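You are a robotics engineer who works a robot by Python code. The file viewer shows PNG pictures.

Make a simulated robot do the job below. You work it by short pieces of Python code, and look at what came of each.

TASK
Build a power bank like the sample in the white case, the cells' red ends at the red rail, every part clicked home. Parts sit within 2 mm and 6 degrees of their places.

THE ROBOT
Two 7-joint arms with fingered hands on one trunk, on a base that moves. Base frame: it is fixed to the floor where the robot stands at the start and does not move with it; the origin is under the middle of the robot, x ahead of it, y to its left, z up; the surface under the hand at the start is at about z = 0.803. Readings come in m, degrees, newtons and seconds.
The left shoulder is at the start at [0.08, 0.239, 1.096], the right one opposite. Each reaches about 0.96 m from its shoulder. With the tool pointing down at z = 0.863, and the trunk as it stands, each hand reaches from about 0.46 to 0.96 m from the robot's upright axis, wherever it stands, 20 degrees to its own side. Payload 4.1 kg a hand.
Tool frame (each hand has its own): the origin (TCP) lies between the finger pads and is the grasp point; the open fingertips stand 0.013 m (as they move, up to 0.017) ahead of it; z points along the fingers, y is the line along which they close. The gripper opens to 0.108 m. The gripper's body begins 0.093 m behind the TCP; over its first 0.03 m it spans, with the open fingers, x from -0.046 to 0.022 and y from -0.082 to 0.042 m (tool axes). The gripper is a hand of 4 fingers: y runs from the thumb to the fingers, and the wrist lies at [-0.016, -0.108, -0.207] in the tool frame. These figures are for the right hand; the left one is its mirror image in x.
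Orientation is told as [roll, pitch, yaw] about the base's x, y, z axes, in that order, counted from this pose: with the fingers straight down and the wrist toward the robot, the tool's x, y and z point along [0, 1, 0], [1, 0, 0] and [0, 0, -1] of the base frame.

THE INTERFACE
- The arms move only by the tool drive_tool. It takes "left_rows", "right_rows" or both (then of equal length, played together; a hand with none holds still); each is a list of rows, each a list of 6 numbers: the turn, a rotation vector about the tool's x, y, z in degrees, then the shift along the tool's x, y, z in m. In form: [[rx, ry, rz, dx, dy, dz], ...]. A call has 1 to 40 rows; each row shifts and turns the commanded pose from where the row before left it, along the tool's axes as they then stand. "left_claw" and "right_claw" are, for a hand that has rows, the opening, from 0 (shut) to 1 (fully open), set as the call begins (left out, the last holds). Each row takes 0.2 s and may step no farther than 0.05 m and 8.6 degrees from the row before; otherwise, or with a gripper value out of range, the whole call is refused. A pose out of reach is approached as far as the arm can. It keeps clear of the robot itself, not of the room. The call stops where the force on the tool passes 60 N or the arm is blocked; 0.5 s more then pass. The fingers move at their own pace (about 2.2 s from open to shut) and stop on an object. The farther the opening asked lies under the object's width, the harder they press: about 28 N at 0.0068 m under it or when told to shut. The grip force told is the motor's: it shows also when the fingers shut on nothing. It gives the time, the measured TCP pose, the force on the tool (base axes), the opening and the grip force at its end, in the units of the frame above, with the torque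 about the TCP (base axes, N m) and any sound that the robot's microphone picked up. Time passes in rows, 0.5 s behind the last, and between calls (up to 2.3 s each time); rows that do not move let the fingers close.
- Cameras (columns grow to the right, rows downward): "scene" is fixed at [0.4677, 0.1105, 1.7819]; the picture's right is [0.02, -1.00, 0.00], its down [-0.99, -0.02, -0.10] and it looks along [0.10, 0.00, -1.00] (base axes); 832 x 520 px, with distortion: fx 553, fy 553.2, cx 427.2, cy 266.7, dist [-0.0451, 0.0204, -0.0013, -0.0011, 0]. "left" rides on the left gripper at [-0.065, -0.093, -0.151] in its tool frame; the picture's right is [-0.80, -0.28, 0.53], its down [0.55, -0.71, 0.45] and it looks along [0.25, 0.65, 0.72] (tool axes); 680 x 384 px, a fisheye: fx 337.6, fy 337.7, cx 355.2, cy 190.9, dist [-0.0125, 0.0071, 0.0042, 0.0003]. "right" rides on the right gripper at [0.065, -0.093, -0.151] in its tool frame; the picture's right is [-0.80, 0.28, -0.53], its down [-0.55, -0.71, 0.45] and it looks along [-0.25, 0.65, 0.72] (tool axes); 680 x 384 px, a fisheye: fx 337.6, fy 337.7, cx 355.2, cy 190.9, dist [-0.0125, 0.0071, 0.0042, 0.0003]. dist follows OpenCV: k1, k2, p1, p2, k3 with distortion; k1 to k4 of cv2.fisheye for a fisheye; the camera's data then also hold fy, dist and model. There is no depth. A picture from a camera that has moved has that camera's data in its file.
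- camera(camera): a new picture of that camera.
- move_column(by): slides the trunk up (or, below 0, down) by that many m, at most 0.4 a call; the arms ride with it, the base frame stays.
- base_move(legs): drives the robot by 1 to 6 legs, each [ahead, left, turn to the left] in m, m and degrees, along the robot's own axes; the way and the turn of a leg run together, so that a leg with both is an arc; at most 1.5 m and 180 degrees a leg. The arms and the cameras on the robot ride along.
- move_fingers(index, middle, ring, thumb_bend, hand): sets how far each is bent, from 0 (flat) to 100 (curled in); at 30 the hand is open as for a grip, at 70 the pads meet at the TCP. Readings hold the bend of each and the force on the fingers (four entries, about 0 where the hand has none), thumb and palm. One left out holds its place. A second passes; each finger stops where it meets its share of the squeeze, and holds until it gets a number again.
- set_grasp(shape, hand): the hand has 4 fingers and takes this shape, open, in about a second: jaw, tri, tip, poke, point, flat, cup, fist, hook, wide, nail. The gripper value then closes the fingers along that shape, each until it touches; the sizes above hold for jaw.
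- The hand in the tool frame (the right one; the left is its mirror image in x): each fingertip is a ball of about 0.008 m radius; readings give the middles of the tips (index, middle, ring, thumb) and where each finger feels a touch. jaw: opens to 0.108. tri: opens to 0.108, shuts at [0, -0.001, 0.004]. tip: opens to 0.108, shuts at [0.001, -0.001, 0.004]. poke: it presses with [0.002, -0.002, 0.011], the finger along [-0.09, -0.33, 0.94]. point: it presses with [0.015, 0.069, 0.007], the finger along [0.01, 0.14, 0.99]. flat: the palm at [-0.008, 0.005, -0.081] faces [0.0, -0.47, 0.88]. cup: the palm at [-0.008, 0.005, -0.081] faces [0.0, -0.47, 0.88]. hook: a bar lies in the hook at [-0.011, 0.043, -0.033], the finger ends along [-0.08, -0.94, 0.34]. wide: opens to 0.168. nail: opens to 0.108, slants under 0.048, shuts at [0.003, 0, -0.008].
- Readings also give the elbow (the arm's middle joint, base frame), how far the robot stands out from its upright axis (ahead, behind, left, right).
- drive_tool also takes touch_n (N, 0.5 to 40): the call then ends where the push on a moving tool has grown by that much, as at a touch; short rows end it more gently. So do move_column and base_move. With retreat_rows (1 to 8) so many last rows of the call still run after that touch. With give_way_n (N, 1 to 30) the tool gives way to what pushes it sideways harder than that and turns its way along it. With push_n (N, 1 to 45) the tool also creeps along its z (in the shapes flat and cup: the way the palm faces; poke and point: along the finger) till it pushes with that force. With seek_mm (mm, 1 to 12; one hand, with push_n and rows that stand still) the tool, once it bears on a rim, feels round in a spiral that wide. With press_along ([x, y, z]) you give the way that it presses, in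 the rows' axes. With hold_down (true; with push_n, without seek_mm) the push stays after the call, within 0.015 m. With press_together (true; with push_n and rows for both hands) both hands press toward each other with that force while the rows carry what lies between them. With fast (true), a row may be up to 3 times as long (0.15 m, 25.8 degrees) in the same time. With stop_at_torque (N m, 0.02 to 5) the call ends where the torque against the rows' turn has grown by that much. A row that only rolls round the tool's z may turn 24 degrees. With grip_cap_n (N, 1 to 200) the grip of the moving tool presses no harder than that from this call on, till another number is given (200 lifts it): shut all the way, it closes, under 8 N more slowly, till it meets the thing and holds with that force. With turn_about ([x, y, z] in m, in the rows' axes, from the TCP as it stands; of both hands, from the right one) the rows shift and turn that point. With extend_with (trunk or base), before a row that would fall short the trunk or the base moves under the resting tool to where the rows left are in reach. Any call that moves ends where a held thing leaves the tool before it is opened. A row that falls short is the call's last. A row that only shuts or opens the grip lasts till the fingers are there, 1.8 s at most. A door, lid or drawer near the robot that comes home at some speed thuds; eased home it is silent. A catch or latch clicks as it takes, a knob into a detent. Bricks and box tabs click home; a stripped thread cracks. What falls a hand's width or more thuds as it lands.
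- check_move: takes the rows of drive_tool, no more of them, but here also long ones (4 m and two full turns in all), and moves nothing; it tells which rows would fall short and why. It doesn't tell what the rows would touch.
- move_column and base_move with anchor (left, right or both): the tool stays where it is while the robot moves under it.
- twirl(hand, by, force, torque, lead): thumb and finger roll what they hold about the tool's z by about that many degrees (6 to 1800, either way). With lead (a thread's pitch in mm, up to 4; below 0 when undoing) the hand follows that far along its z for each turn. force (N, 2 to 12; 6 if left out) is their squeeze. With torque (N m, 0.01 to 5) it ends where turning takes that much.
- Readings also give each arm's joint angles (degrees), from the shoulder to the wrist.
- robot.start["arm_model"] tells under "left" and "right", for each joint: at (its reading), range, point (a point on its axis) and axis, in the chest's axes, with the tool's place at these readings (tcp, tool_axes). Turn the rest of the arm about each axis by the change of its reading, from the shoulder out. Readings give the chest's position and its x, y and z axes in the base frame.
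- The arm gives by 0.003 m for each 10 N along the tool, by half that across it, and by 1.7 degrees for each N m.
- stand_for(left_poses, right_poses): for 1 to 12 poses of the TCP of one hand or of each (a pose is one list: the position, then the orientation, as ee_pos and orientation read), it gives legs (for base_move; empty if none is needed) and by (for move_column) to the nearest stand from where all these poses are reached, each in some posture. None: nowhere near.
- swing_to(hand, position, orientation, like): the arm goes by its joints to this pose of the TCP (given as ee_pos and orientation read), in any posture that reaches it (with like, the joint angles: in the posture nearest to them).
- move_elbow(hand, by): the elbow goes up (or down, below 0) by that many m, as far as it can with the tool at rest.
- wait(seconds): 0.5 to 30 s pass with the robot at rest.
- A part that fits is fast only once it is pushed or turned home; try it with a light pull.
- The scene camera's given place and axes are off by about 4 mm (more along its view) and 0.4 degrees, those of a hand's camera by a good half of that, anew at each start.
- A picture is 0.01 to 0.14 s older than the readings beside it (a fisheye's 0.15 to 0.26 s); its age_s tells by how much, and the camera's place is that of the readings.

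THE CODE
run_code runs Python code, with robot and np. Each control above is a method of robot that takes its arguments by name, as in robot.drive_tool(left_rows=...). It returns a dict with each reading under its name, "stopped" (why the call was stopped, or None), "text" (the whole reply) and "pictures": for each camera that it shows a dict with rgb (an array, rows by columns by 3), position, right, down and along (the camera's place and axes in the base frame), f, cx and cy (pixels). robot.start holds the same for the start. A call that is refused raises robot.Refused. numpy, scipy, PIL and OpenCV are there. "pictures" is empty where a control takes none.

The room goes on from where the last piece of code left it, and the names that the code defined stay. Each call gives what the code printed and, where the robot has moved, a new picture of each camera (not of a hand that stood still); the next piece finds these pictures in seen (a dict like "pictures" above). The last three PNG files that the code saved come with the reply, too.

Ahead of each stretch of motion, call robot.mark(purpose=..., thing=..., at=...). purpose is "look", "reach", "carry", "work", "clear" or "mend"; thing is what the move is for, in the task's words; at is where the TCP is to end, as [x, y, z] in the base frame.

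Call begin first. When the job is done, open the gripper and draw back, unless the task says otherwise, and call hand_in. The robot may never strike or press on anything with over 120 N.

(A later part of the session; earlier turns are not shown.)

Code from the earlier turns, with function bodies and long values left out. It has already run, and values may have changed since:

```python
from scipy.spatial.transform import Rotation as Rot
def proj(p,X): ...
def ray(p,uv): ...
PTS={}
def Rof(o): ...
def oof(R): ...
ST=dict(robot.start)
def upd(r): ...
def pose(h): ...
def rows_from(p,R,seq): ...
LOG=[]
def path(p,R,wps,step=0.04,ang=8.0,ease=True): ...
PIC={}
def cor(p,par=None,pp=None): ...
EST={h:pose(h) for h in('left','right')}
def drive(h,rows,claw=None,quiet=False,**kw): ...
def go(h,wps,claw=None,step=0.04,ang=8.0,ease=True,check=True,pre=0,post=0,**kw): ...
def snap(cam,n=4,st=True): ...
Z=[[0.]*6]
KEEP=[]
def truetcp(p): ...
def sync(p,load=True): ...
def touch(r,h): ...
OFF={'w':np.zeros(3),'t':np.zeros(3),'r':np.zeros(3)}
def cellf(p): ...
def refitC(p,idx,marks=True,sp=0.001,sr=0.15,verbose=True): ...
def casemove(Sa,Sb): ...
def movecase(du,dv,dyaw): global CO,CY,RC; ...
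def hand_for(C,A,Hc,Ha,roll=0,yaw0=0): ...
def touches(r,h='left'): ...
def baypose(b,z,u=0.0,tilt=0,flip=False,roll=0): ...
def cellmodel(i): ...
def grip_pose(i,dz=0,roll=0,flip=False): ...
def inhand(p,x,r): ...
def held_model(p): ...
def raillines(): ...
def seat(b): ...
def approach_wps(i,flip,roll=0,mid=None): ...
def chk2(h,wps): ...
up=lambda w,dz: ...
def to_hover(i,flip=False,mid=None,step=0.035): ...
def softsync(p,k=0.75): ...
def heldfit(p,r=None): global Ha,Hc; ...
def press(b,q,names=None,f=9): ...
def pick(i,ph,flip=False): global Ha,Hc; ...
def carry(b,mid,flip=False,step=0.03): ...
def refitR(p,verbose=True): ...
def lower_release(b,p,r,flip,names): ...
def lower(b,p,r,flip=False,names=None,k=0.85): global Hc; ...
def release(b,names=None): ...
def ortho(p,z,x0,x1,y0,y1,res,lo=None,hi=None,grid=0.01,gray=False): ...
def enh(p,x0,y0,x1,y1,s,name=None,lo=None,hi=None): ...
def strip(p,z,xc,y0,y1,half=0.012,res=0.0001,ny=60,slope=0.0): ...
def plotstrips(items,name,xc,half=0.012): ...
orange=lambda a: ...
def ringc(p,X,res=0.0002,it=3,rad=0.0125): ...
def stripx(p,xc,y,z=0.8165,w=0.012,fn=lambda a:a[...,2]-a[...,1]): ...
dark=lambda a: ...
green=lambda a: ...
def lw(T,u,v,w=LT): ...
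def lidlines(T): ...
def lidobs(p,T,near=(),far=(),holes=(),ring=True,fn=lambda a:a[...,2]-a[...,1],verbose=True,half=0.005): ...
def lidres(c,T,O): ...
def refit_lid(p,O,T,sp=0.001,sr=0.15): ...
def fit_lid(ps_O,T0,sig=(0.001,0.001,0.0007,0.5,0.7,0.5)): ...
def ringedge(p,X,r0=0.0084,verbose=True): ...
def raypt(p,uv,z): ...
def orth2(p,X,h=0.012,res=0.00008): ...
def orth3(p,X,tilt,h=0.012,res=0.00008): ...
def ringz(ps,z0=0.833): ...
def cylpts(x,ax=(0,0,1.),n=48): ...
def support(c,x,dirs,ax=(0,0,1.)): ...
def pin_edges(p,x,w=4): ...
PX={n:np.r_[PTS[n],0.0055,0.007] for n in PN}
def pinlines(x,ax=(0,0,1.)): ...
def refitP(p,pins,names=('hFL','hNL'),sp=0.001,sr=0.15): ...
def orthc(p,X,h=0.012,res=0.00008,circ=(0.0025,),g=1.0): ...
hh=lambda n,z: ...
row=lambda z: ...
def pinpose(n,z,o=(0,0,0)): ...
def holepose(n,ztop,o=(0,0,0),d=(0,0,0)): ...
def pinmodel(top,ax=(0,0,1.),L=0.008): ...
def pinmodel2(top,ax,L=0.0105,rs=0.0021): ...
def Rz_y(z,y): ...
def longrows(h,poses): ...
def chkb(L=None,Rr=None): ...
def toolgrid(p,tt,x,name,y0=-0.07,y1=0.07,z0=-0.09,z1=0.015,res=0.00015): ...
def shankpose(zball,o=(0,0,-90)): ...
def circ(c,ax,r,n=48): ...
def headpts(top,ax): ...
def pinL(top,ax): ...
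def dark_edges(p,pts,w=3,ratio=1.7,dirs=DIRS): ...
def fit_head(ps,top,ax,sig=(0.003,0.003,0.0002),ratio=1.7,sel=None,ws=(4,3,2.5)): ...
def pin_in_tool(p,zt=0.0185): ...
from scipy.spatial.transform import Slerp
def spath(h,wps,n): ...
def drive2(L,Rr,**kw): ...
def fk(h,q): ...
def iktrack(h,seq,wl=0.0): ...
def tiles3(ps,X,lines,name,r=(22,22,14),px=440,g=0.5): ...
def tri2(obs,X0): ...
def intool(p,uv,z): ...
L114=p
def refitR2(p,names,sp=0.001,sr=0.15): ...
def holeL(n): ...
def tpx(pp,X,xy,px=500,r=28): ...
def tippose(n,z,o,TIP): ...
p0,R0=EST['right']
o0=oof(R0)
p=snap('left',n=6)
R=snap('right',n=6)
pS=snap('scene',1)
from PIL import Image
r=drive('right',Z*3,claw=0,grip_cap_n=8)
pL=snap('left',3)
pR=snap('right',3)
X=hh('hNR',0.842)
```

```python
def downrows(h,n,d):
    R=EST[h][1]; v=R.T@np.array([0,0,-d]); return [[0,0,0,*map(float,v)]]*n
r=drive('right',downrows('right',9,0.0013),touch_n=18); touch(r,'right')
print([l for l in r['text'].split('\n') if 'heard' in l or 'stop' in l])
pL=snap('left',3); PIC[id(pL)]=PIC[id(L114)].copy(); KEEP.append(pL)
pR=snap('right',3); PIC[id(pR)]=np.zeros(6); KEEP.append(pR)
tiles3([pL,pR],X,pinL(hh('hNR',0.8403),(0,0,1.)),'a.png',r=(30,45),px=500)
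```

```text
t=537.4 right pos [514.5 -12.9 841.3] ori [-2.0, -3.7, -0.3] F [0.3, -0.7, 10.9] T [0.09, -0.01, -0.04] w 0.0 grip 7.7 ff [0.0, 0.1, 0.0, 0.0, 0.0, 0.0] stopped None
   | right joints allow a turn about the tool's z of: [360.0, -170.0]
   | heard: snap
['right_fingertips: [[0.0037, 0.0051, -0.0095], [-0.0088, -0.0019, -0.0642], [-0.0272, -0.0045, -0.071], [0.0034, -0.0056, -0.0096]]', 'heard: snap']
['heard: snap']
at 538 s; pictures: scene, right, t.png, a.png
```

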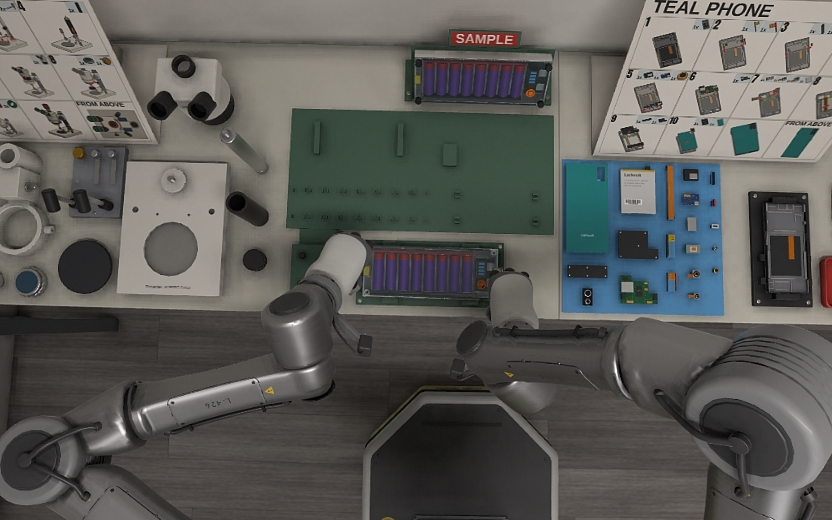

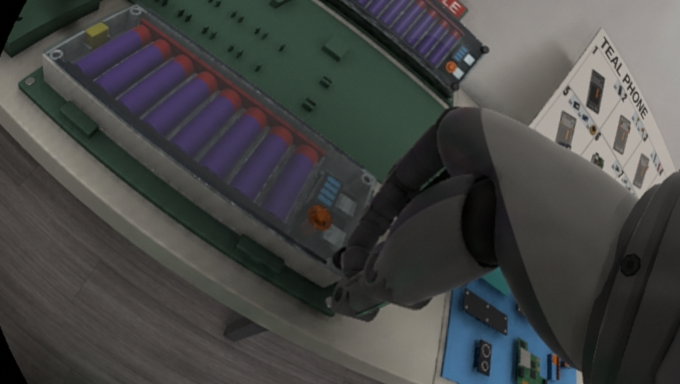

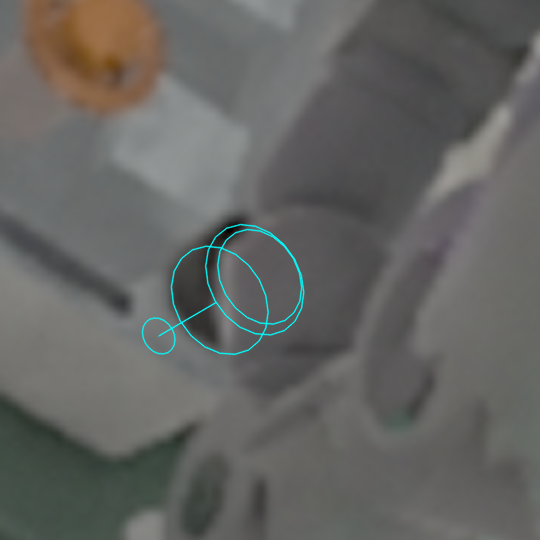

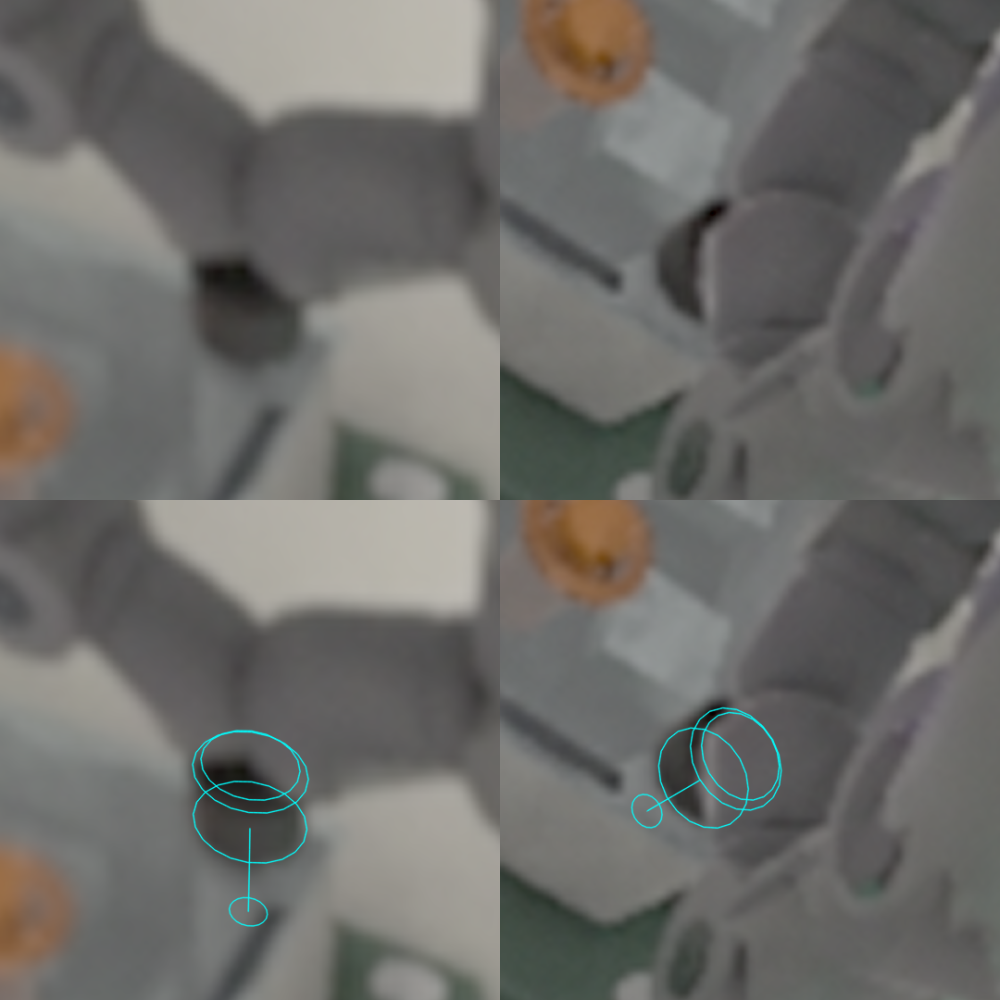

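```python
import re
def g(t,k):
    m=re.search(r'^'+k+r': (.*)$',t,re.M); return m.group(1) if m else None
for t in LOG[-60:]:
    if float(g(t,'time'))>455 and float(g(t,'time'))<500:
        print(g(t,'time'),g(t,'left_shape'),g(t,'left_ee_pos'),g(t,'left_orientation'),g(t,'left_ft_force'),'w',g(t,'left_width'),'g',g(t,'left_grip_force'),g(t,'left_finger forces'),'\n      ',g(t,'left_fingertips')[:28],g(t,'left_fingertips')[-28:],g(t,'left_touch'),[l for l in t.split('\n') if 'stop' in l or 'heard' in l])
```

```text
456.0 nail [0.5271, 0.2815, 0.815] [0.1, -0.2, 0.2] [0.7, 0.1, 0.7] w 0.0164 g 0.1 [0.3, 0.1, 0.1, 0.0, 0.1, 0.0] 
       [[-0.0021, 0.0163, -0.0067], [-0.0016, -0.0161, -0.0094]] None []
457.4 nail [0.5271, 0.2814, 0.8149] [0.1, -0.2, 0.2] [0.5, 0.0, 1.3] w 0.0081 g 3.6 [4.4, 0.0, 0.1, 0.2, 4.3, 0.0] 
       [[-0.0023, 0.0115, -0.0087],  [-0.0019, -0.0122, -0.009]] [[-0.0027, 0.0057, -0.0065], -, -, [-0.0035, -0.0057, -0.0069]] []
458.9 nail [0.5267, 0.2807, 0.8482] [0.1, -0.2, 0.2] [0.6, -0.3, -0.2] w 0.0099 g 3.2 [2.5, 0.0, 0.0, 0.1, 2.2, 0.0] 
       [[-0.0023, 0.0115, -0.0087], [-0.0011, -0.0129, -0.0094]] [[-0.0023, 0.006, -0.0072], -, -, [-0.0031, -0.0058, -0.0065]] []
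462.7 nail [0.5138, 0.0946, 0.8569] [-0.5, -0.2, 0.2] [0.8, -0.3, -0.3] w 0.0 g 4.8 [0.0, 0.0, 0.0, 0.0, 0.1, 0.0] 
       [[-0.0027, 0.0055, -0.0056], [-0.0017, -0.0079, -0.0078]] None ['stopped in row 9 (left hand): the held thing left the tool; the commanded pose is now the measured one']
469.8 tip [0.4878, 0.0886, 0.837] [-0.2, 0.0, -89.8] [0.2, 0.2, -0.2] w 0.0154 g 0.0 [0.0, 0.1, 0.0, 0.0, 0.0, 0.1] 
       [[-0.0001, 0.0152, 0.0039],  , [0.0007, -0.0153, 0.0033]] None []
472.2 tip [0.4868, 0.0888, 0.8218] [-0.2, 0.1, -89.8] [-0.2, 0.3, 0.6] w 0.0154 g 0.0 [0.0, 0.1, 0.0, 0.0, 0.0, 0.1] 
       [[-0.0001, 0.0152, 0.0039],  , [0.0007, -0.0153, 0.0033]] None []
473.7 tip [0.4871, 0.0892, 0.8217] [-0.2, 0.0, -89.8] [0.5, -0.1, 0.1] w 0.0154 g 0.1 [0.0, 0.0, 0.1, 0.0, 0.0, 0.1] 
       [[-0.0001, 0.0152, 0.0039],  , [0.0007, -0.0153, 0.0033]] None []
475.6 tip [0.4872, 0.089, 0.8214] [-0.2, 0.1, -89.8] [-0.3, -0.4, -0.3] w 0.0017 g 3.8 [3.3, 0.1, 0.1, 0.0, 3.3, 0.0] 
       [[-0.0019, 0.0063, 0.0041],  , [-0.001, -0.0094, 0.0027]] [[0.0009, 0.0005, 0.0041], -, -, [0.0009, -0.0028, 0.0036]] []
479.9 tip [0.4872, 0.089, 0.8214] [-0.2, 0.1, -89.8] [-0.2, -0.7, -0.3] w 0.0127 g 0.1 [0.0, 0.0, 0.0, 0.0, 0.0, 0.0] 
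       [[-0.0009, 0.0145, 0.0038],  ], [0.0003, -0.0147, 0.003]] None []
481.0 tip [0.4868, 0.0888, 0.8209] [-0.2, 0.0, -89.8] [0.0, 0.1, -0.7] w 0.0128 g 0.0 [0.0, 0.0, 0.0, 0.0, 0.0, 0.0] 
       [[-0.0009, 0.0145, 0.0038],  ], [0.0003, -0.0147, 0.003]] None []
481.9 tip [0.489, 0.09, 0.8223] [-0.2, 0.0, -89.9] [0.7, 0.1, -0.3] w 0.0128 g 0.1 [0.0, 0.0, 0.0, 0.0, 0.1, 0.0] 
       [[-0.0009, 0.0145, 0.0038],  ], [0.0003, -0.0147, 0.003]] None []
484.2 tip [0.4892, 0.0899, 0.8221] [-0.2, 0.0, -89.8] [0.0, 0.4, 0.0] w 0.0 g 3.5 [2.9, 0.0, 0.0, 0.0, 2.8, 0.1] 
       [[-0.001, 0.0083, 0.0046], [  [-0.0013, -0.0088, 0.0027]] [[-0.0012, 0.0028, 0.0041], -, -, [-0.0017, -0.0024, 0.0039]] []
486.3 tip [0.4903, 0.0898, 0.8197] [-0.2, 0.1, -89.8] [0.6, 0.1, 0.3] w 0.0092 g 0.1 [0.0, 0.0, 0.0, 0.0, 0.0, 0.0] 
       [[-0.0003, 0.0122, 0.0051],  ], [0.0005, -0.0141, 0.004]] None []
487.1 tip [0.4904, 0.0897, 0.8199] [-0.2, 0.0, -89.8] [0.3, 0.1, 0.0] w 0.0092 g 0.0 [0.1, 0.1, 0.1, 0.1, 0.0, 0.1] 
       [[-0.0003, 0.0122, 0.0051],  ], [0.0005, -0.0141, 0.004]] None []
488.1 tip [0.4885, 0.0892, 0.8216] [-0.2, 0.1, -89.8] [0.5, 0.0, 1.6] w 0.0092 g 0.1 [0.0, 0.0, 0.1, 0.0, 0.1, 0.0] 
       [[-0.0003, 0.0122, 0.0051],  ], [0.0005, -0.0141, 0.004]] None []
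489.7 tip [0.4886, 0.089, 0.8211] [-0.2, 0.1, -89.8] [-0.1, 0.0, 0.7] w 0.0 g 5.6 [6.0, 0.1, 0.0, 0.1, 6.2, 0.0] 
       [[-0.0003, 0.0084, 0.0051],   [-0.0007, -0.0083, 0.0037]] [[-0.0008, 0.0026, 0.0039], -, -, [-0.0002, -0.002, 0.0041]] []
494.0 tip [0.6587, 0.0622, 0.8675] [0.0, 0.1, -89.9] [-0.1, -0.9, -0.4] w 0.0 g 5.6 [6.8, 0.1, 0.1, 0.0, 6.7, 0.1] 
       [[-0.0011, 0.0066, 0.0052],   [-0.0007, -0.0083, 0.0037]] [[-0.0009, 0.0018, 0.0039], -, -, [-0.0018, -0.0022, 0.0036]] []
at 538 s; pictures: none, as the robot has not moved
```

```python
for t in LOG[-80:]:
    if float(g(t,'time'))>438 and float(g(t,'time'))<457:
        print(g(t,'time'),g(t,'left_shape'),g(t,'left_ee_pos'),g(t,'left_orientation'),g(t,'left_ft_force'),'w',g(t,'left_width'),'g',g(t,'left_grip_force'),g(t,'left_finger forces'),'\n      ',g(t,'left_fingertips')[:28],g(t,'left_fingertips')[-28:],g(t,'left_touch'),[l for l in t.split('\n') if 'stop' in l or 'heard' in l or 'push' in l])
print(OFF)
```

```text
440.6 tri [0.5513, 0.0959, 0.8452] [0.1, -0.3, -0.4] [-0.7, 3.3, 18.6] w 0.0372 g 0.0 [0.4, 0.1, 0.0, 0.0, 18.5, 0.0] 
       [[-0.0099, 0.0257, 0.0051],  , [0.0018, -0.0268, 0.0028]] [[-0.0141, 0.0277, 0.0128], -, -, [-0.0022, -0.0311, 0.0134]] ['heard: snap']
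443.3 tri [0.5508, 0.1033, 0.8622] [0.2, -0.7, -0.2] [0.6, -0.6, 0.2] w 0.0364 g 0.1 [0.0, 0.1, 0.1, 0.0, 0.0, 0.0] 
       [[-0.0096, 0.0268, 0.0048],  , [0.0018, -0.0276, 0.0026]] None []
446.9 nail [0.5301, 0.2822, 0.8336] [0.1, -0.1, -0.3] [0.4, 0.3, 0.2] w 0.0226 g 0.0 [0.0, 0.1, 0.0, 0.0, 0.0, 0.0] 
       [[-0.0016, 0.0191, -0.0079],  [0.0001, -0.0191, -0.0087]] None []
450.1 nail [0.5274, 0.2804, 0.8192] [0.1, -0.2, 0.2] [0.9, 0.0, 0.4] w 0.0226 g 0.1 [0.0, 0.0, 0.1, 0.0, 0.0, 0.1] 
       [[-0.0016, 0.0191, -0.0079],  [0.0001, -0.0191, -0.0087]] None []
451.7 nail [0.5261, 0.2783, 0.8157] [0.1, -0.2, 0.2] [-0.4, 0.0, -0.5] w 0.0226 g 0.1 [0.0, 0.0, 0.0, 0.1, 0.0, 0.0] 
       [[-0.0016, 0.0191, -0.0079],  [0.0001, -0.0191, -0.0087]] None []
453.6 nail [0.5285, 0.2783, 0.8144] [0.1, -0.2, 0.2] [0.9, 0.1, 3.1] w 0.0076 g 6.1 [5.8, 0.0, 0.0, 0.0, 5.8, 0.0] 
       [[-0.0028, 0.0103, -0.0077], [-0.0021, -0.0104, -0.0081]] [[-0.0021, 0.0055, -0.007], -, -, [-0.0015, -0.0053, -0.0068]] []
456.0 nail [0.5271, 0.2815, 0.815] [0.1, -0.2, 0.2] [0.7, 0.1, 0.7] w 0.0164 g 0.1 [0.3, 0.1, 0.1, 0.0, 0.1, 0.0] 
       [[-0.0021, 0.0163, -0.0067], [-0.0016, -0.0161, -0.0094]] None []
{'w': array([ 0.0003, -0.0005,  0.0002]), 't': array([-0.0008,  0.0009, -0.0002]), 'r': array([0.0018, 0.0012, 0.0005])}
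at 538 s; pictures: none, as the robot has not moved
```

```python
def camat(h,pos,o):
    R=Rof(o); s=1 if h=='right' else -1
    c=dict(pR if h=='right' else pL)
    t0,R0=c['tcp']
    M=R@R0.T
    c2={k:v for k,v in c.items()}
    c2['position']=np.array(pos)+M@(np.array(c['position'])-t0)
    for k in ('right','down','along'): c2[k]=M@np.array(c[k])
    return c2
EST['right']=pose('right')
for pos,o in [((0.68,0.02,0.86),(0,0,50)),((0.68,0.03,0.86),(0,0,65)),((0.67,0.04,0.865),(0,0,75)),((0.66,0.05,0.865),(0,0,60))]:
    c=camat('right',pos,o)
    print(pos,o,c['position'].round(3),[np.round(proj(c,X_)).tolist() for X_ in (hh('hNL',0.835),hh('hFL',0.835),PX['pin3'][:3],PX['pin1'][:3],PX['pin2'][:3],hh('hFR',0.835),hh('hNR',0.835))])
    p,R=EST['right']; rows=rows_from(p,R,path(p,R,[(p+[0,0,0.025],oof(R)),(pos,o)],0.04,8,True))
    print(robot.check_move(right_rows=rows)['text'])
print(PTS.keys())
```

```text
(0.68, 0.02, 0.86) (0, 0, 50) [ 0.571 -0.01   1.011] [[78.0, 34.0], [169.0, 40.0], [118.0, -27.0], [165.0, -22.0], [160.0, 1.0], [191.0, 355.0], [48.0, 371.0]]
every row is in reach
right fingertips at the last pose, as now bent (base frame): [[0.678, 0.025, 0.863], [0.684, 0.012, 0.918], [0.697, -0.001, 0.925], [0.672, 0.015, 0.864]]
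(0.68, 0.03, 0.86) (0, 0, 65) [ 0.582 -0.027  1.011] [[145.0, 17.0], [226.0, 41.0], [194.0, -26.0], [235.0, -13.0], [226.0, 6.0], [170.0, 327.0], [31.0, 299.0]]
every row is in reach
right fingertips at the last pose, as now bent (base frame): [[0.677, 0.035, 0.863], [0.686, 0.023, 0.918], [0.702, 0.014, 0.924], [0.673, 0.024, 0.864]]
(0.67, 0.04, 0.865) (0, 0, 75) [ 0.584 -0.033  1.016] [[193.0, 25.0], [268.0, 58.0], [245.0, -11.0], [283.0, 7.0], [272.0, 25.0], [175.0, 319.0], [46.0, 267.0]]
every row is in reach
right fingertips at the last pose, as now bent (base frame): [[0.666, 0.045, 0.868], [0.677, 0.035, 0.923], [0.694, 0.028, 0.93], [0.664, 0.033, 0.869]]
(0.66, 0.05, 0.865) (0, 0, 60) [0.558 0.002 1.016] [[137.0, 48.0], [226.0, 67.0], [181.0, -10.0], [226.0, 1.0], [219.0, 24.0], [218.0, 382.0], [74.0, 376.0]]
every row is in reach
right fingertips at the last pose, as now bent (base frame): [[0.657, 0.055, 0.868], [0.665, 0.043, 0.923], [0.68, 0.032, 0.93], [0.652, 0.044, 0.869]]
dict_keys(['btn', 'dot', 'gauge', 'hFL', 'hFR', 'hNL', 'hNR', 'm0', 'm1', 'm2', 'm4', 'm5', 'm6', 'm7', 'mFL', 'mFR', 'mNL', 'mNR', 'p0', 'p1', 'p2', 'p3', 'p4', 'p5', 'p6', 'p7', 'pin1', 'pin2', 'pin3', 'pin4', 'ring', 'usb1', 'usb2', 'yel', 'm3'])
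at 538 s; pictures: scene
```

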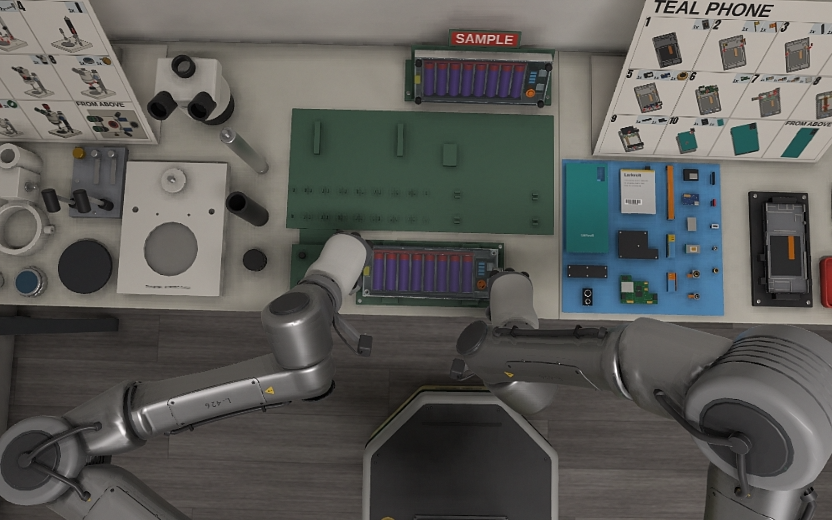

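```python
PH=np.array([-0.0022,0.])
RO=Rot.from_euler('x',25,degrees=True).as_matrix()@Rof((0,0,55)); PO=np.array([0.675,0.08,0.867])
c=camat('right',PO,oof(RO)); print(oof(RO),c['position'].round(3),[np.round(proj(c,X_)).tolist() for X_ in (hh('hNL',0.835),hh('hFL',0.835),PX['pin3'][:3],PX['pin1'][:3],PX['pin2'][:3])])
EST['right']=pose('right'); p,R=EST['right']
n=14
rowsR,sq=spath('right',[(p+[0.001,0,0.016],R,0.12),(np.array([0.58,0.02,0.875]),Slerp([0,1],Rot.from_matrix([R,RO]))(0.45).as_matrix(),0.55),(PO,RO,1.0)],n)
tp,to=pinpose('pin3',0.8335,(0,0,0))
pl,Rl=EST['left']
rowsL,sl=spath('left',[(np.r_[tp[:2]+[0.002,-0.012],0.858],Rof((0,0,-2)),0.7),(tp,Rof(to),1.0)],n)
print(np.abs(np.array(rowsR)).max(0).round(3),np.abs(np.array(rowsL)).max(0).round(3),[round(np.linalg.norm(w[:3]),1) for w in rowsR])
print(robot.check_move(left_rows=rowsL,right_rows=rowsR)['text'])
```

```text
[ 14.974  -20.2544  52.3106] [ 0.569 -0.019  0.987] [[86.0, 159.0], [176.0, 165.0], [121.0, 108.0], [165.0, 112.0], [163.0, 132.0]]
[0.961 2.666 5.37  0.005 0.021 0.009] [0.    0.    2.108 0.013 0.008 0.008] [np.float64(0.0), np.float64(0.0), np.float64(3.8), np.float64(5.2), np.float64(5.2), np.float64(5.2), np.float64(5.2), np.float64(5.6), np.float64(6.1), np.float64(6.1), np.float64(6.1), np.float64(6.1), np.float64(4.3), np.float64(1.8)]
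every row is in reach
left fingertips at the last pose, as now bent (base frame): [[0.543, 0.327, 0.828], [0.524, 0.337, 0.884], [0.521, 0.354, 0.893], [0.511, 0.326, 0.829]]
right fingertips at the last pose, as now bent (base frame): [[0.673, 0.081, 0.872], [0.68, 0.046, 0.916], [0.693, 0.032, 0.917], [0.667, 0.071, 0.868]]
at 538 s; pictures: scene
```

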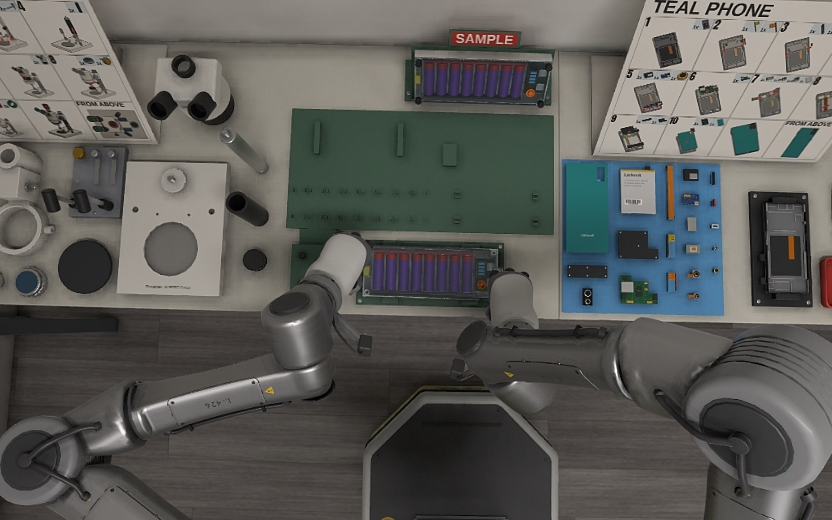

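```python
EST['right']=(np.array([0.514,-0.0125,0.8352]),pose('right')[1]); p,R=EST['right']
rowsR,sq=spath('right',[(p+[0.001,0,0.022],R,0.13),(np.array([0.58,0.02,0.875]),Slerp([0,1],Rot.from_matrix([R,RO]))(0.45).as_matrix(),0.55),(PO,RO,1.0)],n)
robot.mark(purpose='reach',thing='second pin',at=[round(float(v),4) for v in tp])
upd(robot.set_grasp(shape='nail',hand='left'))
r=drive2(rowsL,rowsR,left_claw=0.2)
L130=snap('left',4); R130=snap('right',4)
refitP(L130,['pin1','pin2','pin3'])
Image.fromarray(enh(R130['rgb']) if False else R130['rgb']).save('a.png')
```

```text
t=542.5 left pos [526.3 326.4 833.1] ori [-0.2, 0.5, 0.1] F [-0.7, -0.1, 0.6] T [0.02, 0.0, 0.03] w 0.0226 grip 0.1 ff [0.0, 0.0, 0.0, 0.0, 0.1, 0.1] stopped None
   | left joints allow a turn about the tool's z of: [240.0, -90.0]
   | right joints allow a turn about the tool's z of: [190.0, -100.0]
t=542.5 right pos [672.9  77.3 865. ] ori [15.1, -19.8, 52.4] F [0.4, -0.9, 0.6] T [-0.01, -0.03, 0.0] w 0.0 grip 8.1 ff [0.1, 0.1, 0.0, 0.0, 0.0, 0.0] stopped None
   | left joints allow a turn about the tool's z of: [240.0, -90.0]
   | right joints allow a turn about the tool's z of: [190.0, -100.0]
  refitP [17, 25, 20] 2 [ 0.09 -0.03 -0.09] [0.21 0.11 0.1 ] rms 0.3 tcp [527.9 325.3 833.8] [-0.   0.6 -0. ] EST [529.4 325.4 833.5]
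at 543 s; pictures: scene, right, left, a.png
```

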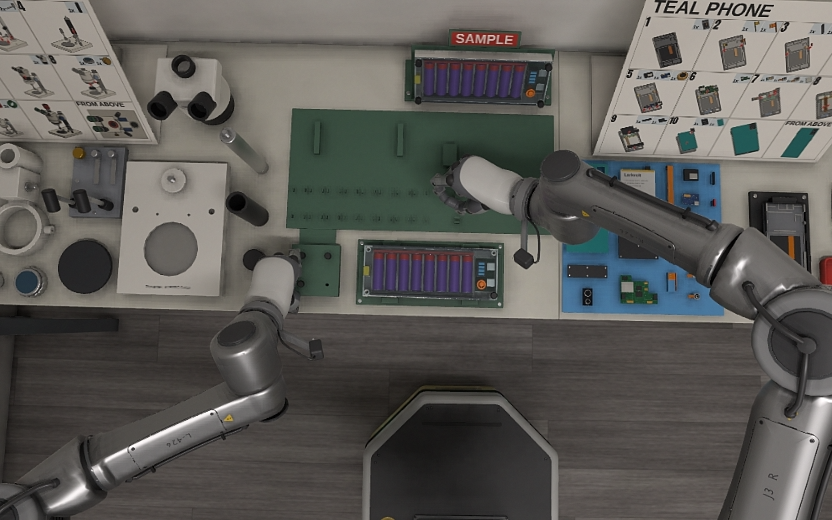

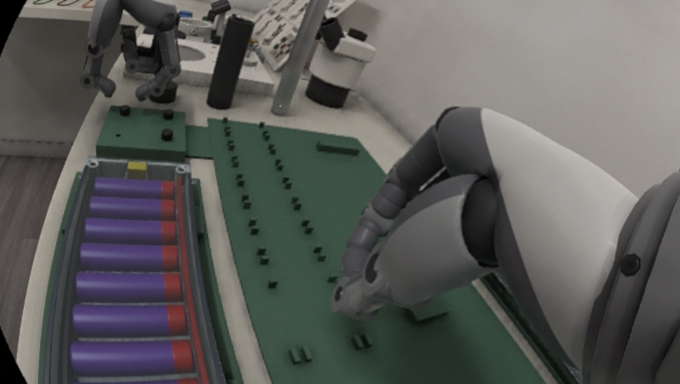

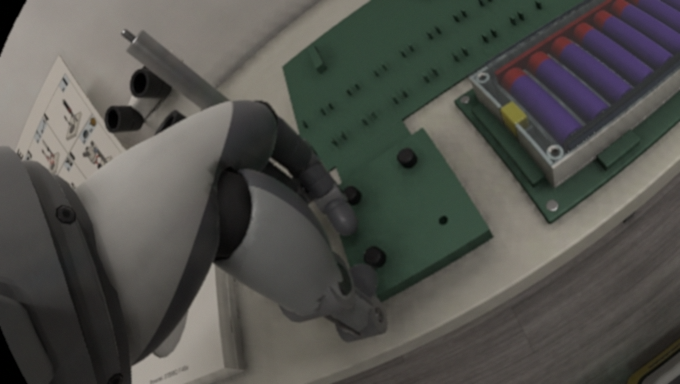

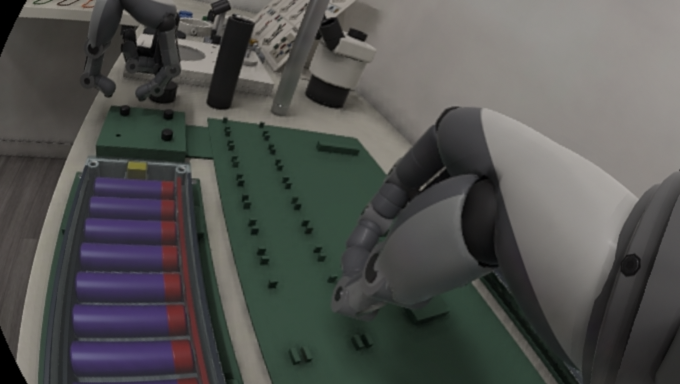

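```python
refitR2(R130,['hFL','hNL','yel'])
c=cor(L130)
def onz(c,uv,z):
    d=ray(c,np.array(uv,float)); d=d[1] if isinstance(d,tuple) else d
    return c['position']+d*(z-c['position'][2])/d[2]
print('block near edge',onz(c,(489,231),0.8153).round(4),onz(c,(420,272),0.8153).round(4))
t,R=truetcp(L130); print('pin in tool',(R.T@(PX['pin3'][:3]-t)*1000).round(1))
ln=sum([pinlines(PX[k]) for k in ('pin1','pin2','pin3')],[])
tiles3([L130,R130],PX['pin3'][:3],ln+holeL('hNL')+holeL('hFL'),'a.png',r=(50,70),px=560)
```

```text
hFL 0.22 -2.52 0.89; hNL 1.06 -2.15 0.89; yel no 0.20943113

  refitR2 2 [0.06 0.03 0.03] [-0.42  0.37  1.14] rms 0.4 tcp [672.5  77.9 866.2] EST [675.  80. 867.]
block near edge [0.5074 0.2595 0.8153] [0.5084 0.3034 0.8153]
pin in tool [-2.2  1.6 10.3]
at 543 s; pictures: t.png, a.png
```

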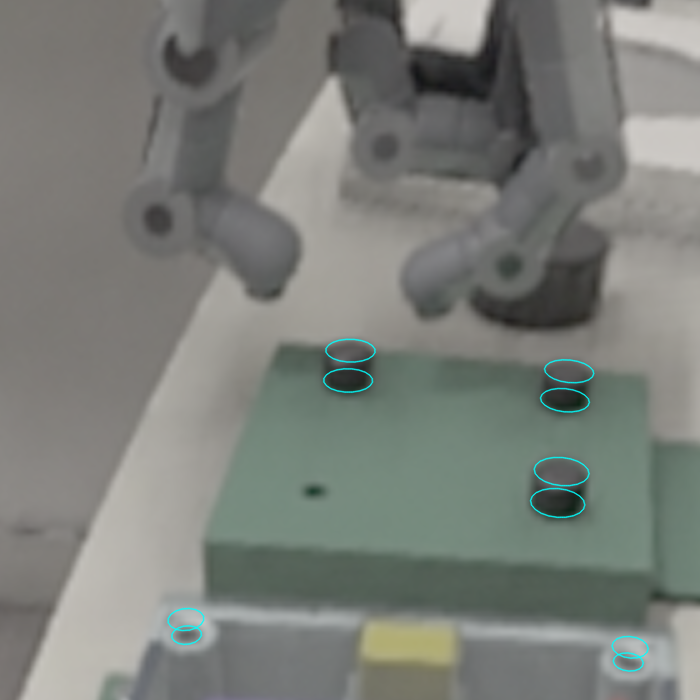

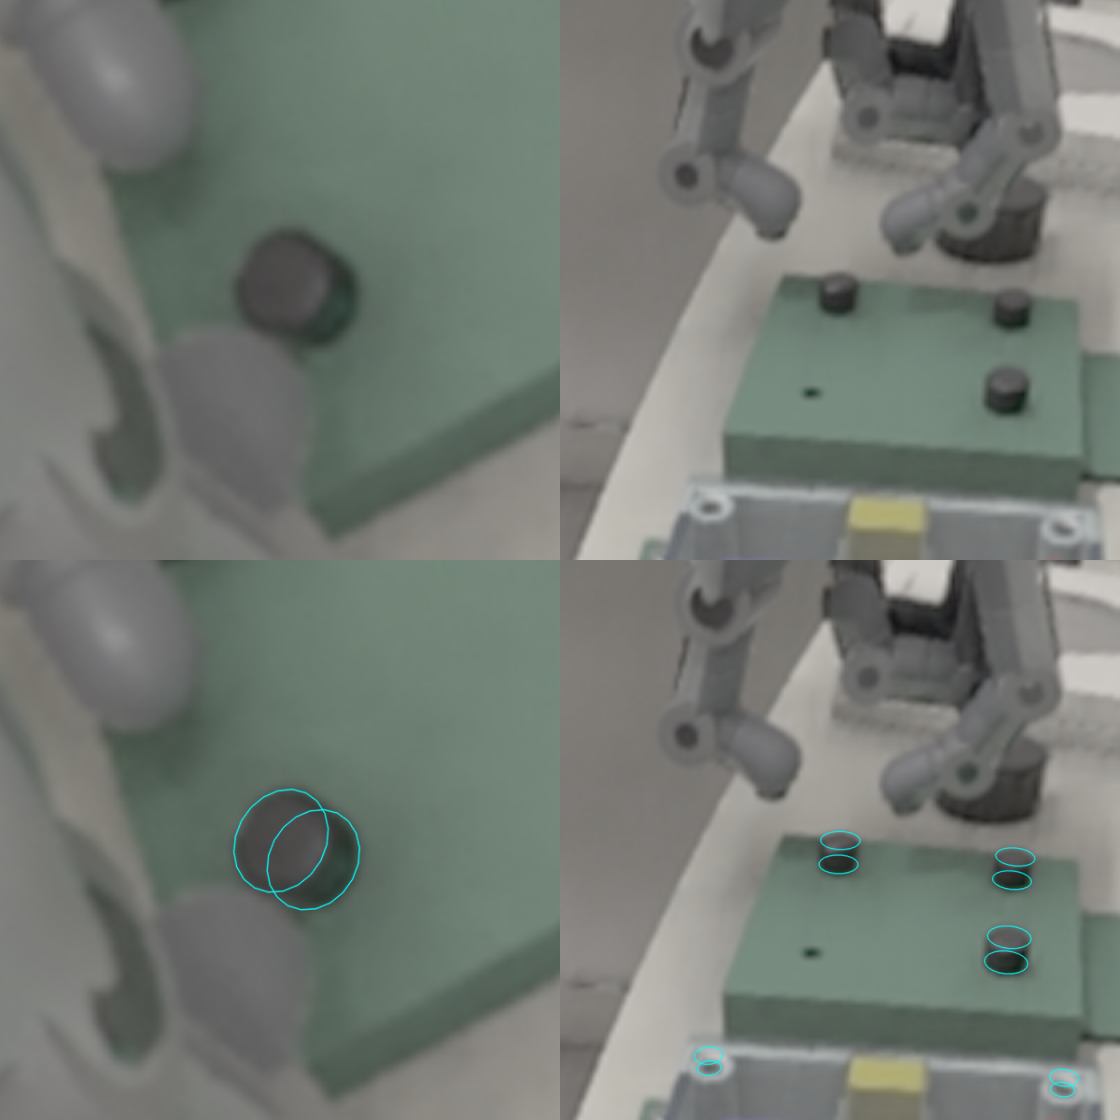

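```python
sync(L130,load=False)
tp,to=pinpose('pin3',0.8168,(0,0,0))
robot.mark(purpose='reach',thing='second pin',at=[round(float(v),4) for v in tp])
r=go('left',[(tp+[0.0003,0,0.008],to),(tp+[0.0003,0,0],to)],step=0.005,touch_n=3)
L131=snap('left',4); refitP(L131,['pin1','pin2','pin3'])
t,R=truetcp(L131); print('pin in tool',(R.T@(PX['pin3'][:3]-t)*1000).round(1))
R131=snap('right',4); PIC[id(R131)]=PIC[id(R130)].copy(); KEEP.append(R131)
tiles3([L131,R131],PX['pin3'][:3],ln,'a.png',r=(40,35),px=500)
```

```text
t=545.0 left pos [530.  327.3 815.7] ori [0.2, -0.3, 0.0] F [-0.1, 0.0, 0.2] T [0.01, 0.0, -0.01] w 0.0226 grip 0.0 ff [0.0, 0.1, 0.1, 0.0, 0.0, 0.0] stopped None
   | left joints allow a turn about the tool's z of: [240.0, -90.0]
  refitP [13, 27, 18] 2 [ 0.08 -0.04 -0.06] [-0.22 -0.79  0.02] rms 0.42 tcp [531.  325.2 816.1] [ 0.3 -0.2 -0.1] EST [529.7 325.4 816.8]
pin in tool [-2.  -1.5 -7.4]
at 546 s; pictures: scene, left, t.png, a.png
```

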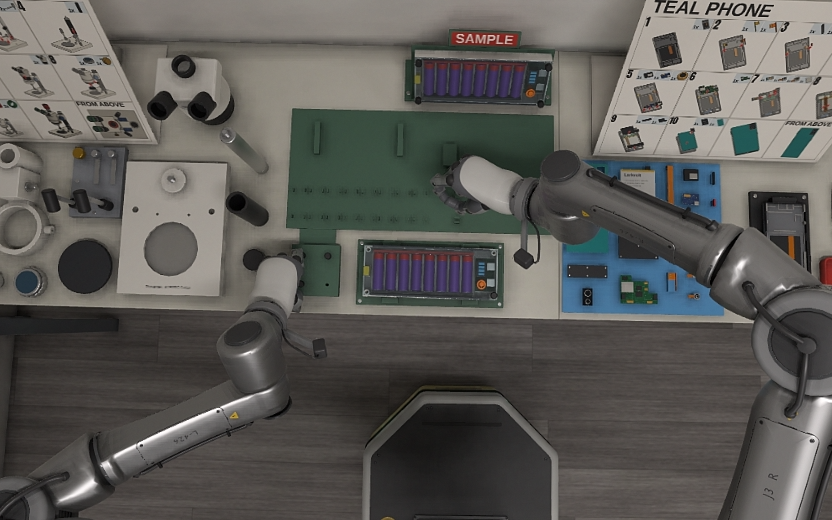

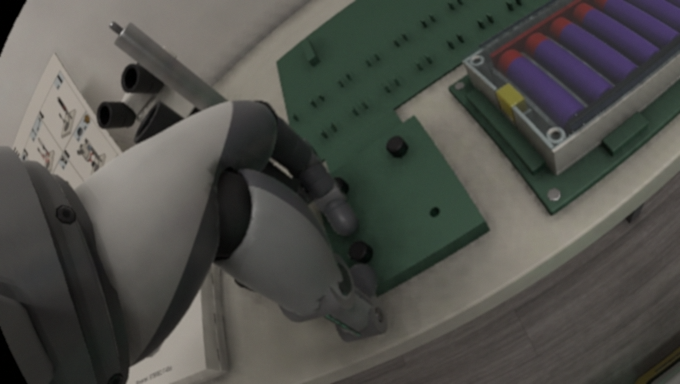

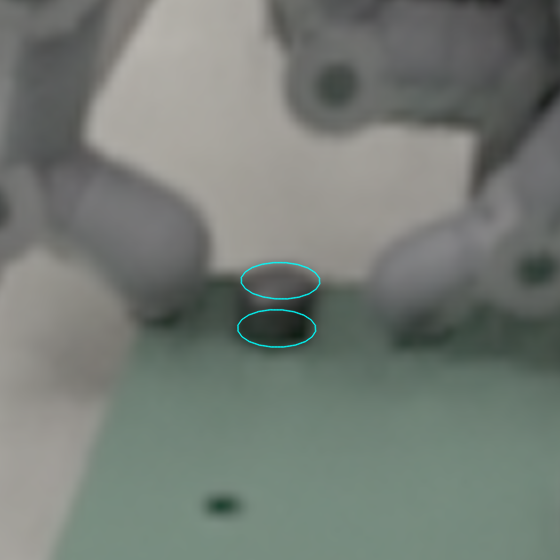

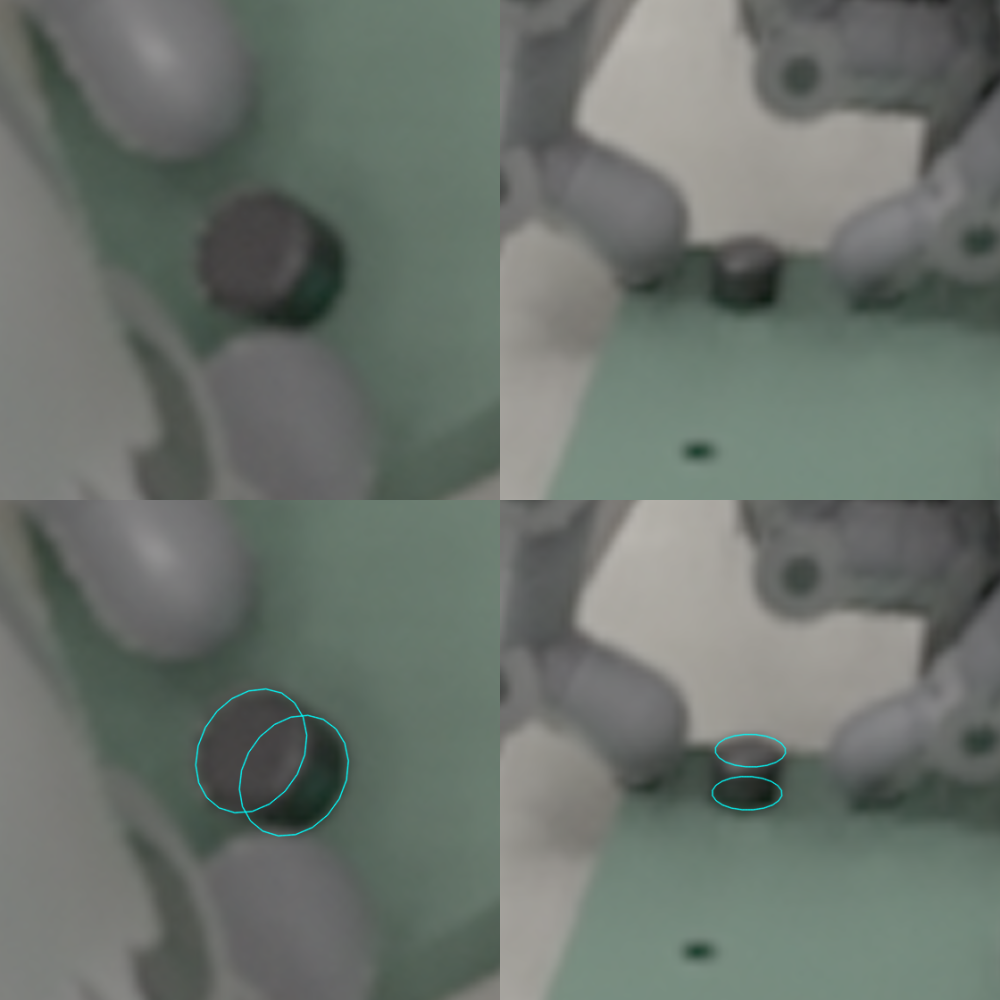

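```python
robot.mark(purpose='reach',thing='second pin',at=[0.5294,0.3254,0.8145])
r=drive('left',[[0,0,0,0,-0.0005,0]]*2+Z*1,push_n=5); touch(r,'left')
r=drive('left',Z*4,claw=0,push_n=5,grip_cap_n=7); touch(r,'left')
L132=snap('left',4); refitP(L132,['pin1','pin2'])
t,R=truetcp(L132); print('pin in tool',(R.T@(PX['pin3'][:3]-t)*1000).round(1), ST['left_ft_force'],ST['left_finger forces'])
R132=snap('right',4); PIC[id(R132)]=PIC[id(R130)].copy(); KEEP.append(R132)
tiles3([L132,R132],PX['pin3'][:3],ln,'a.png',r=(40,35),px=500)
```

```text
t=547.1 left pos [527.6 326.  814.2] ori [0.1, -0.7, 0.1] F [1.0, 1.3, 3.6] T [-0.06, -0.04, 0.02] w 0.0203 grip 0.1 ff [4.5, 0.0, 0.0, 0.1, 0.0, 0.1] stopped None
   | left joints allow a turn about the tool's z of: [240.0, -90.0]
['left_fingertips: [[-0.0021, 0.0172, -0.0088], [0.0098, -0.0038, -0.0528], [0.0271, -0.0076, -0.0616], [-0.0008, -0.017, -0.0098]]', 'left_touch: [[-0.0061, 0.0133, -0.0002], -, -, -]']
t=548.6 left pos [527.5 326.5 814.7] ori [0.1, -0.6, 0.1] F [1.3, 2.3, 3.9] T [-0.01, -0.07, 0.01] w 0.0085 grip 6.9 ff [9.6, 0.0, 0.0, 0.0, 5.7, 0.0] stopped None
   | left joints allow a turn about the tool's z of: [240.0, -90.0]
['left_fingertips: [[-0.0032, 0.0131, -0.008], [0.0095, -0.0034, -0.0568], [0.0272, -0.007, -0.0648], [-0.0023, -0.011, -0.0087]]', 'left_touch: [[-0.0051, 0.0084, -0.0041], -, -, [-0.0033, -0.0054, -0.0079]]']
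  refitP [15, 26] 2 [ 0.09 -0.04 -0.03] [1.1  0.46 0.05] rms 0.43 tcp [529.9 325.7 815.1] [ 0.3 -0.5  0. ] EST [527.5 326.5 814.7]
pin in tool [-2.5 -0.4 -8.4] [0.7, 1.7, 4.2] [9.6, 0.0, 0.0, 0.1, 5.7, 0.0]
at 550 s; pictures: scene, left, t.png, a.png
```

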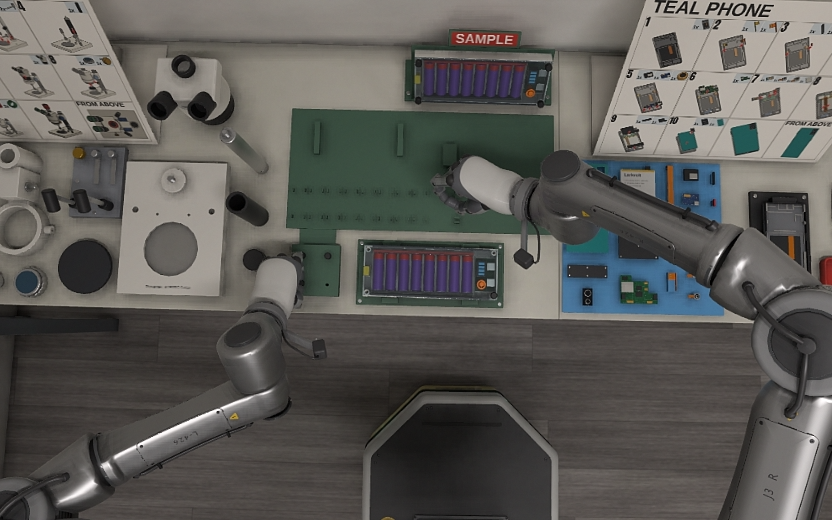

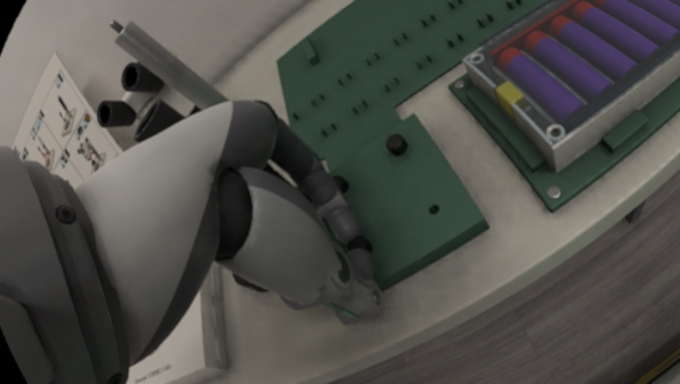

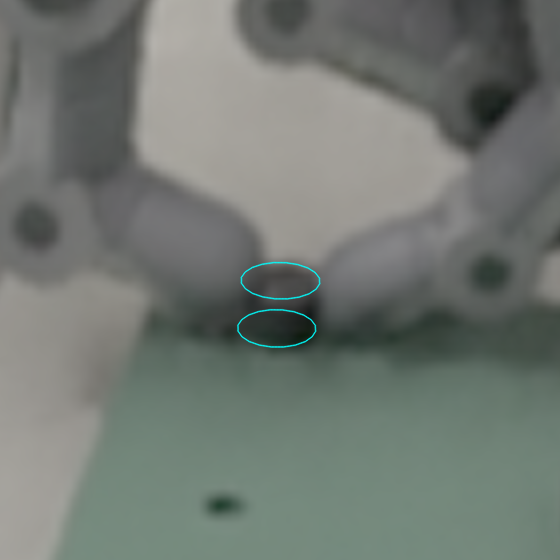

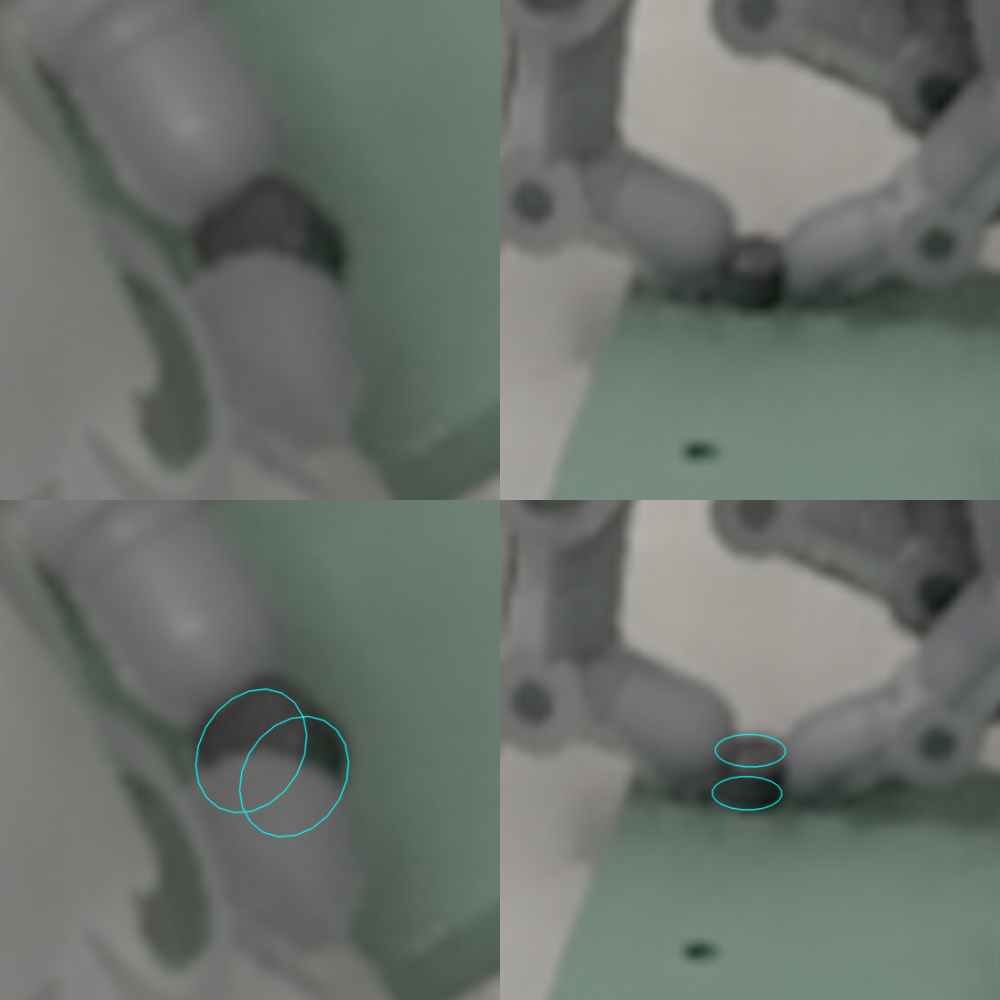

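```python
robot.mark(purpose='carry',thing='second pin',at=[0.5294,0.3254,0.848])
r=drive('left',downrows('left',2,-0.002)+downrows('left',3,-0.004)+downrows('left',2,-0.007)+downrows('left',1,-0.004)); touch(r,'left')
L133=snap('left',6); refitP(L133,['pin1','pin2'])
R133=snap('right',6); PIC[id(R133)]=PIC[id(R130)].copy(); KEEP.append(R133)
t,R=truetcp(L133); top=t+R@np.array([-0.0025,0,-0.0085])
print(ST['left_finger forces'])
tiles3([L133,R133],top-[0,0,0.008],pinL(top,(0,0,1.)),'a.png',r=(35,25),px=550)
```

```text
t=551.5 left pos [529.8 328.  846. ] ori [0.0, -0.3, -0.1] F [0.2, -0.3, 0.4] T [0.01, -0.02, 0.0] w 0.0074 grip 7.2 ff [4.9, 0.1, 0.0, 0.0, 5.1, 0.0] stopped None
   | left joints allow a turn about the tool's z of: [240.0, -90.0]
['left_fingertips: [[-0.0019, 0.0124, -0.0076], [0.0093, -0.0035, -0.0631], [0.0263, -0.0043, -0.0694], [-0.0023, -0.011, -0.0087]]', 'left_touch: [[-0.0037, 0.0069, -0.007], -, -, [-0.003, -0.0044, -0.0085]]']
  refitP [26, 26] 2 [ 0.03 -0.03 -0.03] [ 0.17 -0.98  0.61] rms 0.41 tcp [531.1 325.5 846.9] [ 0.2 -0.2 -0.2] EST [527.5 326.5 848.7]
[5.3, 0.1, 0.0, 0.0, 5.5, 0.0]
at 553 s; pictures: scene, left, t.png, a.png
```

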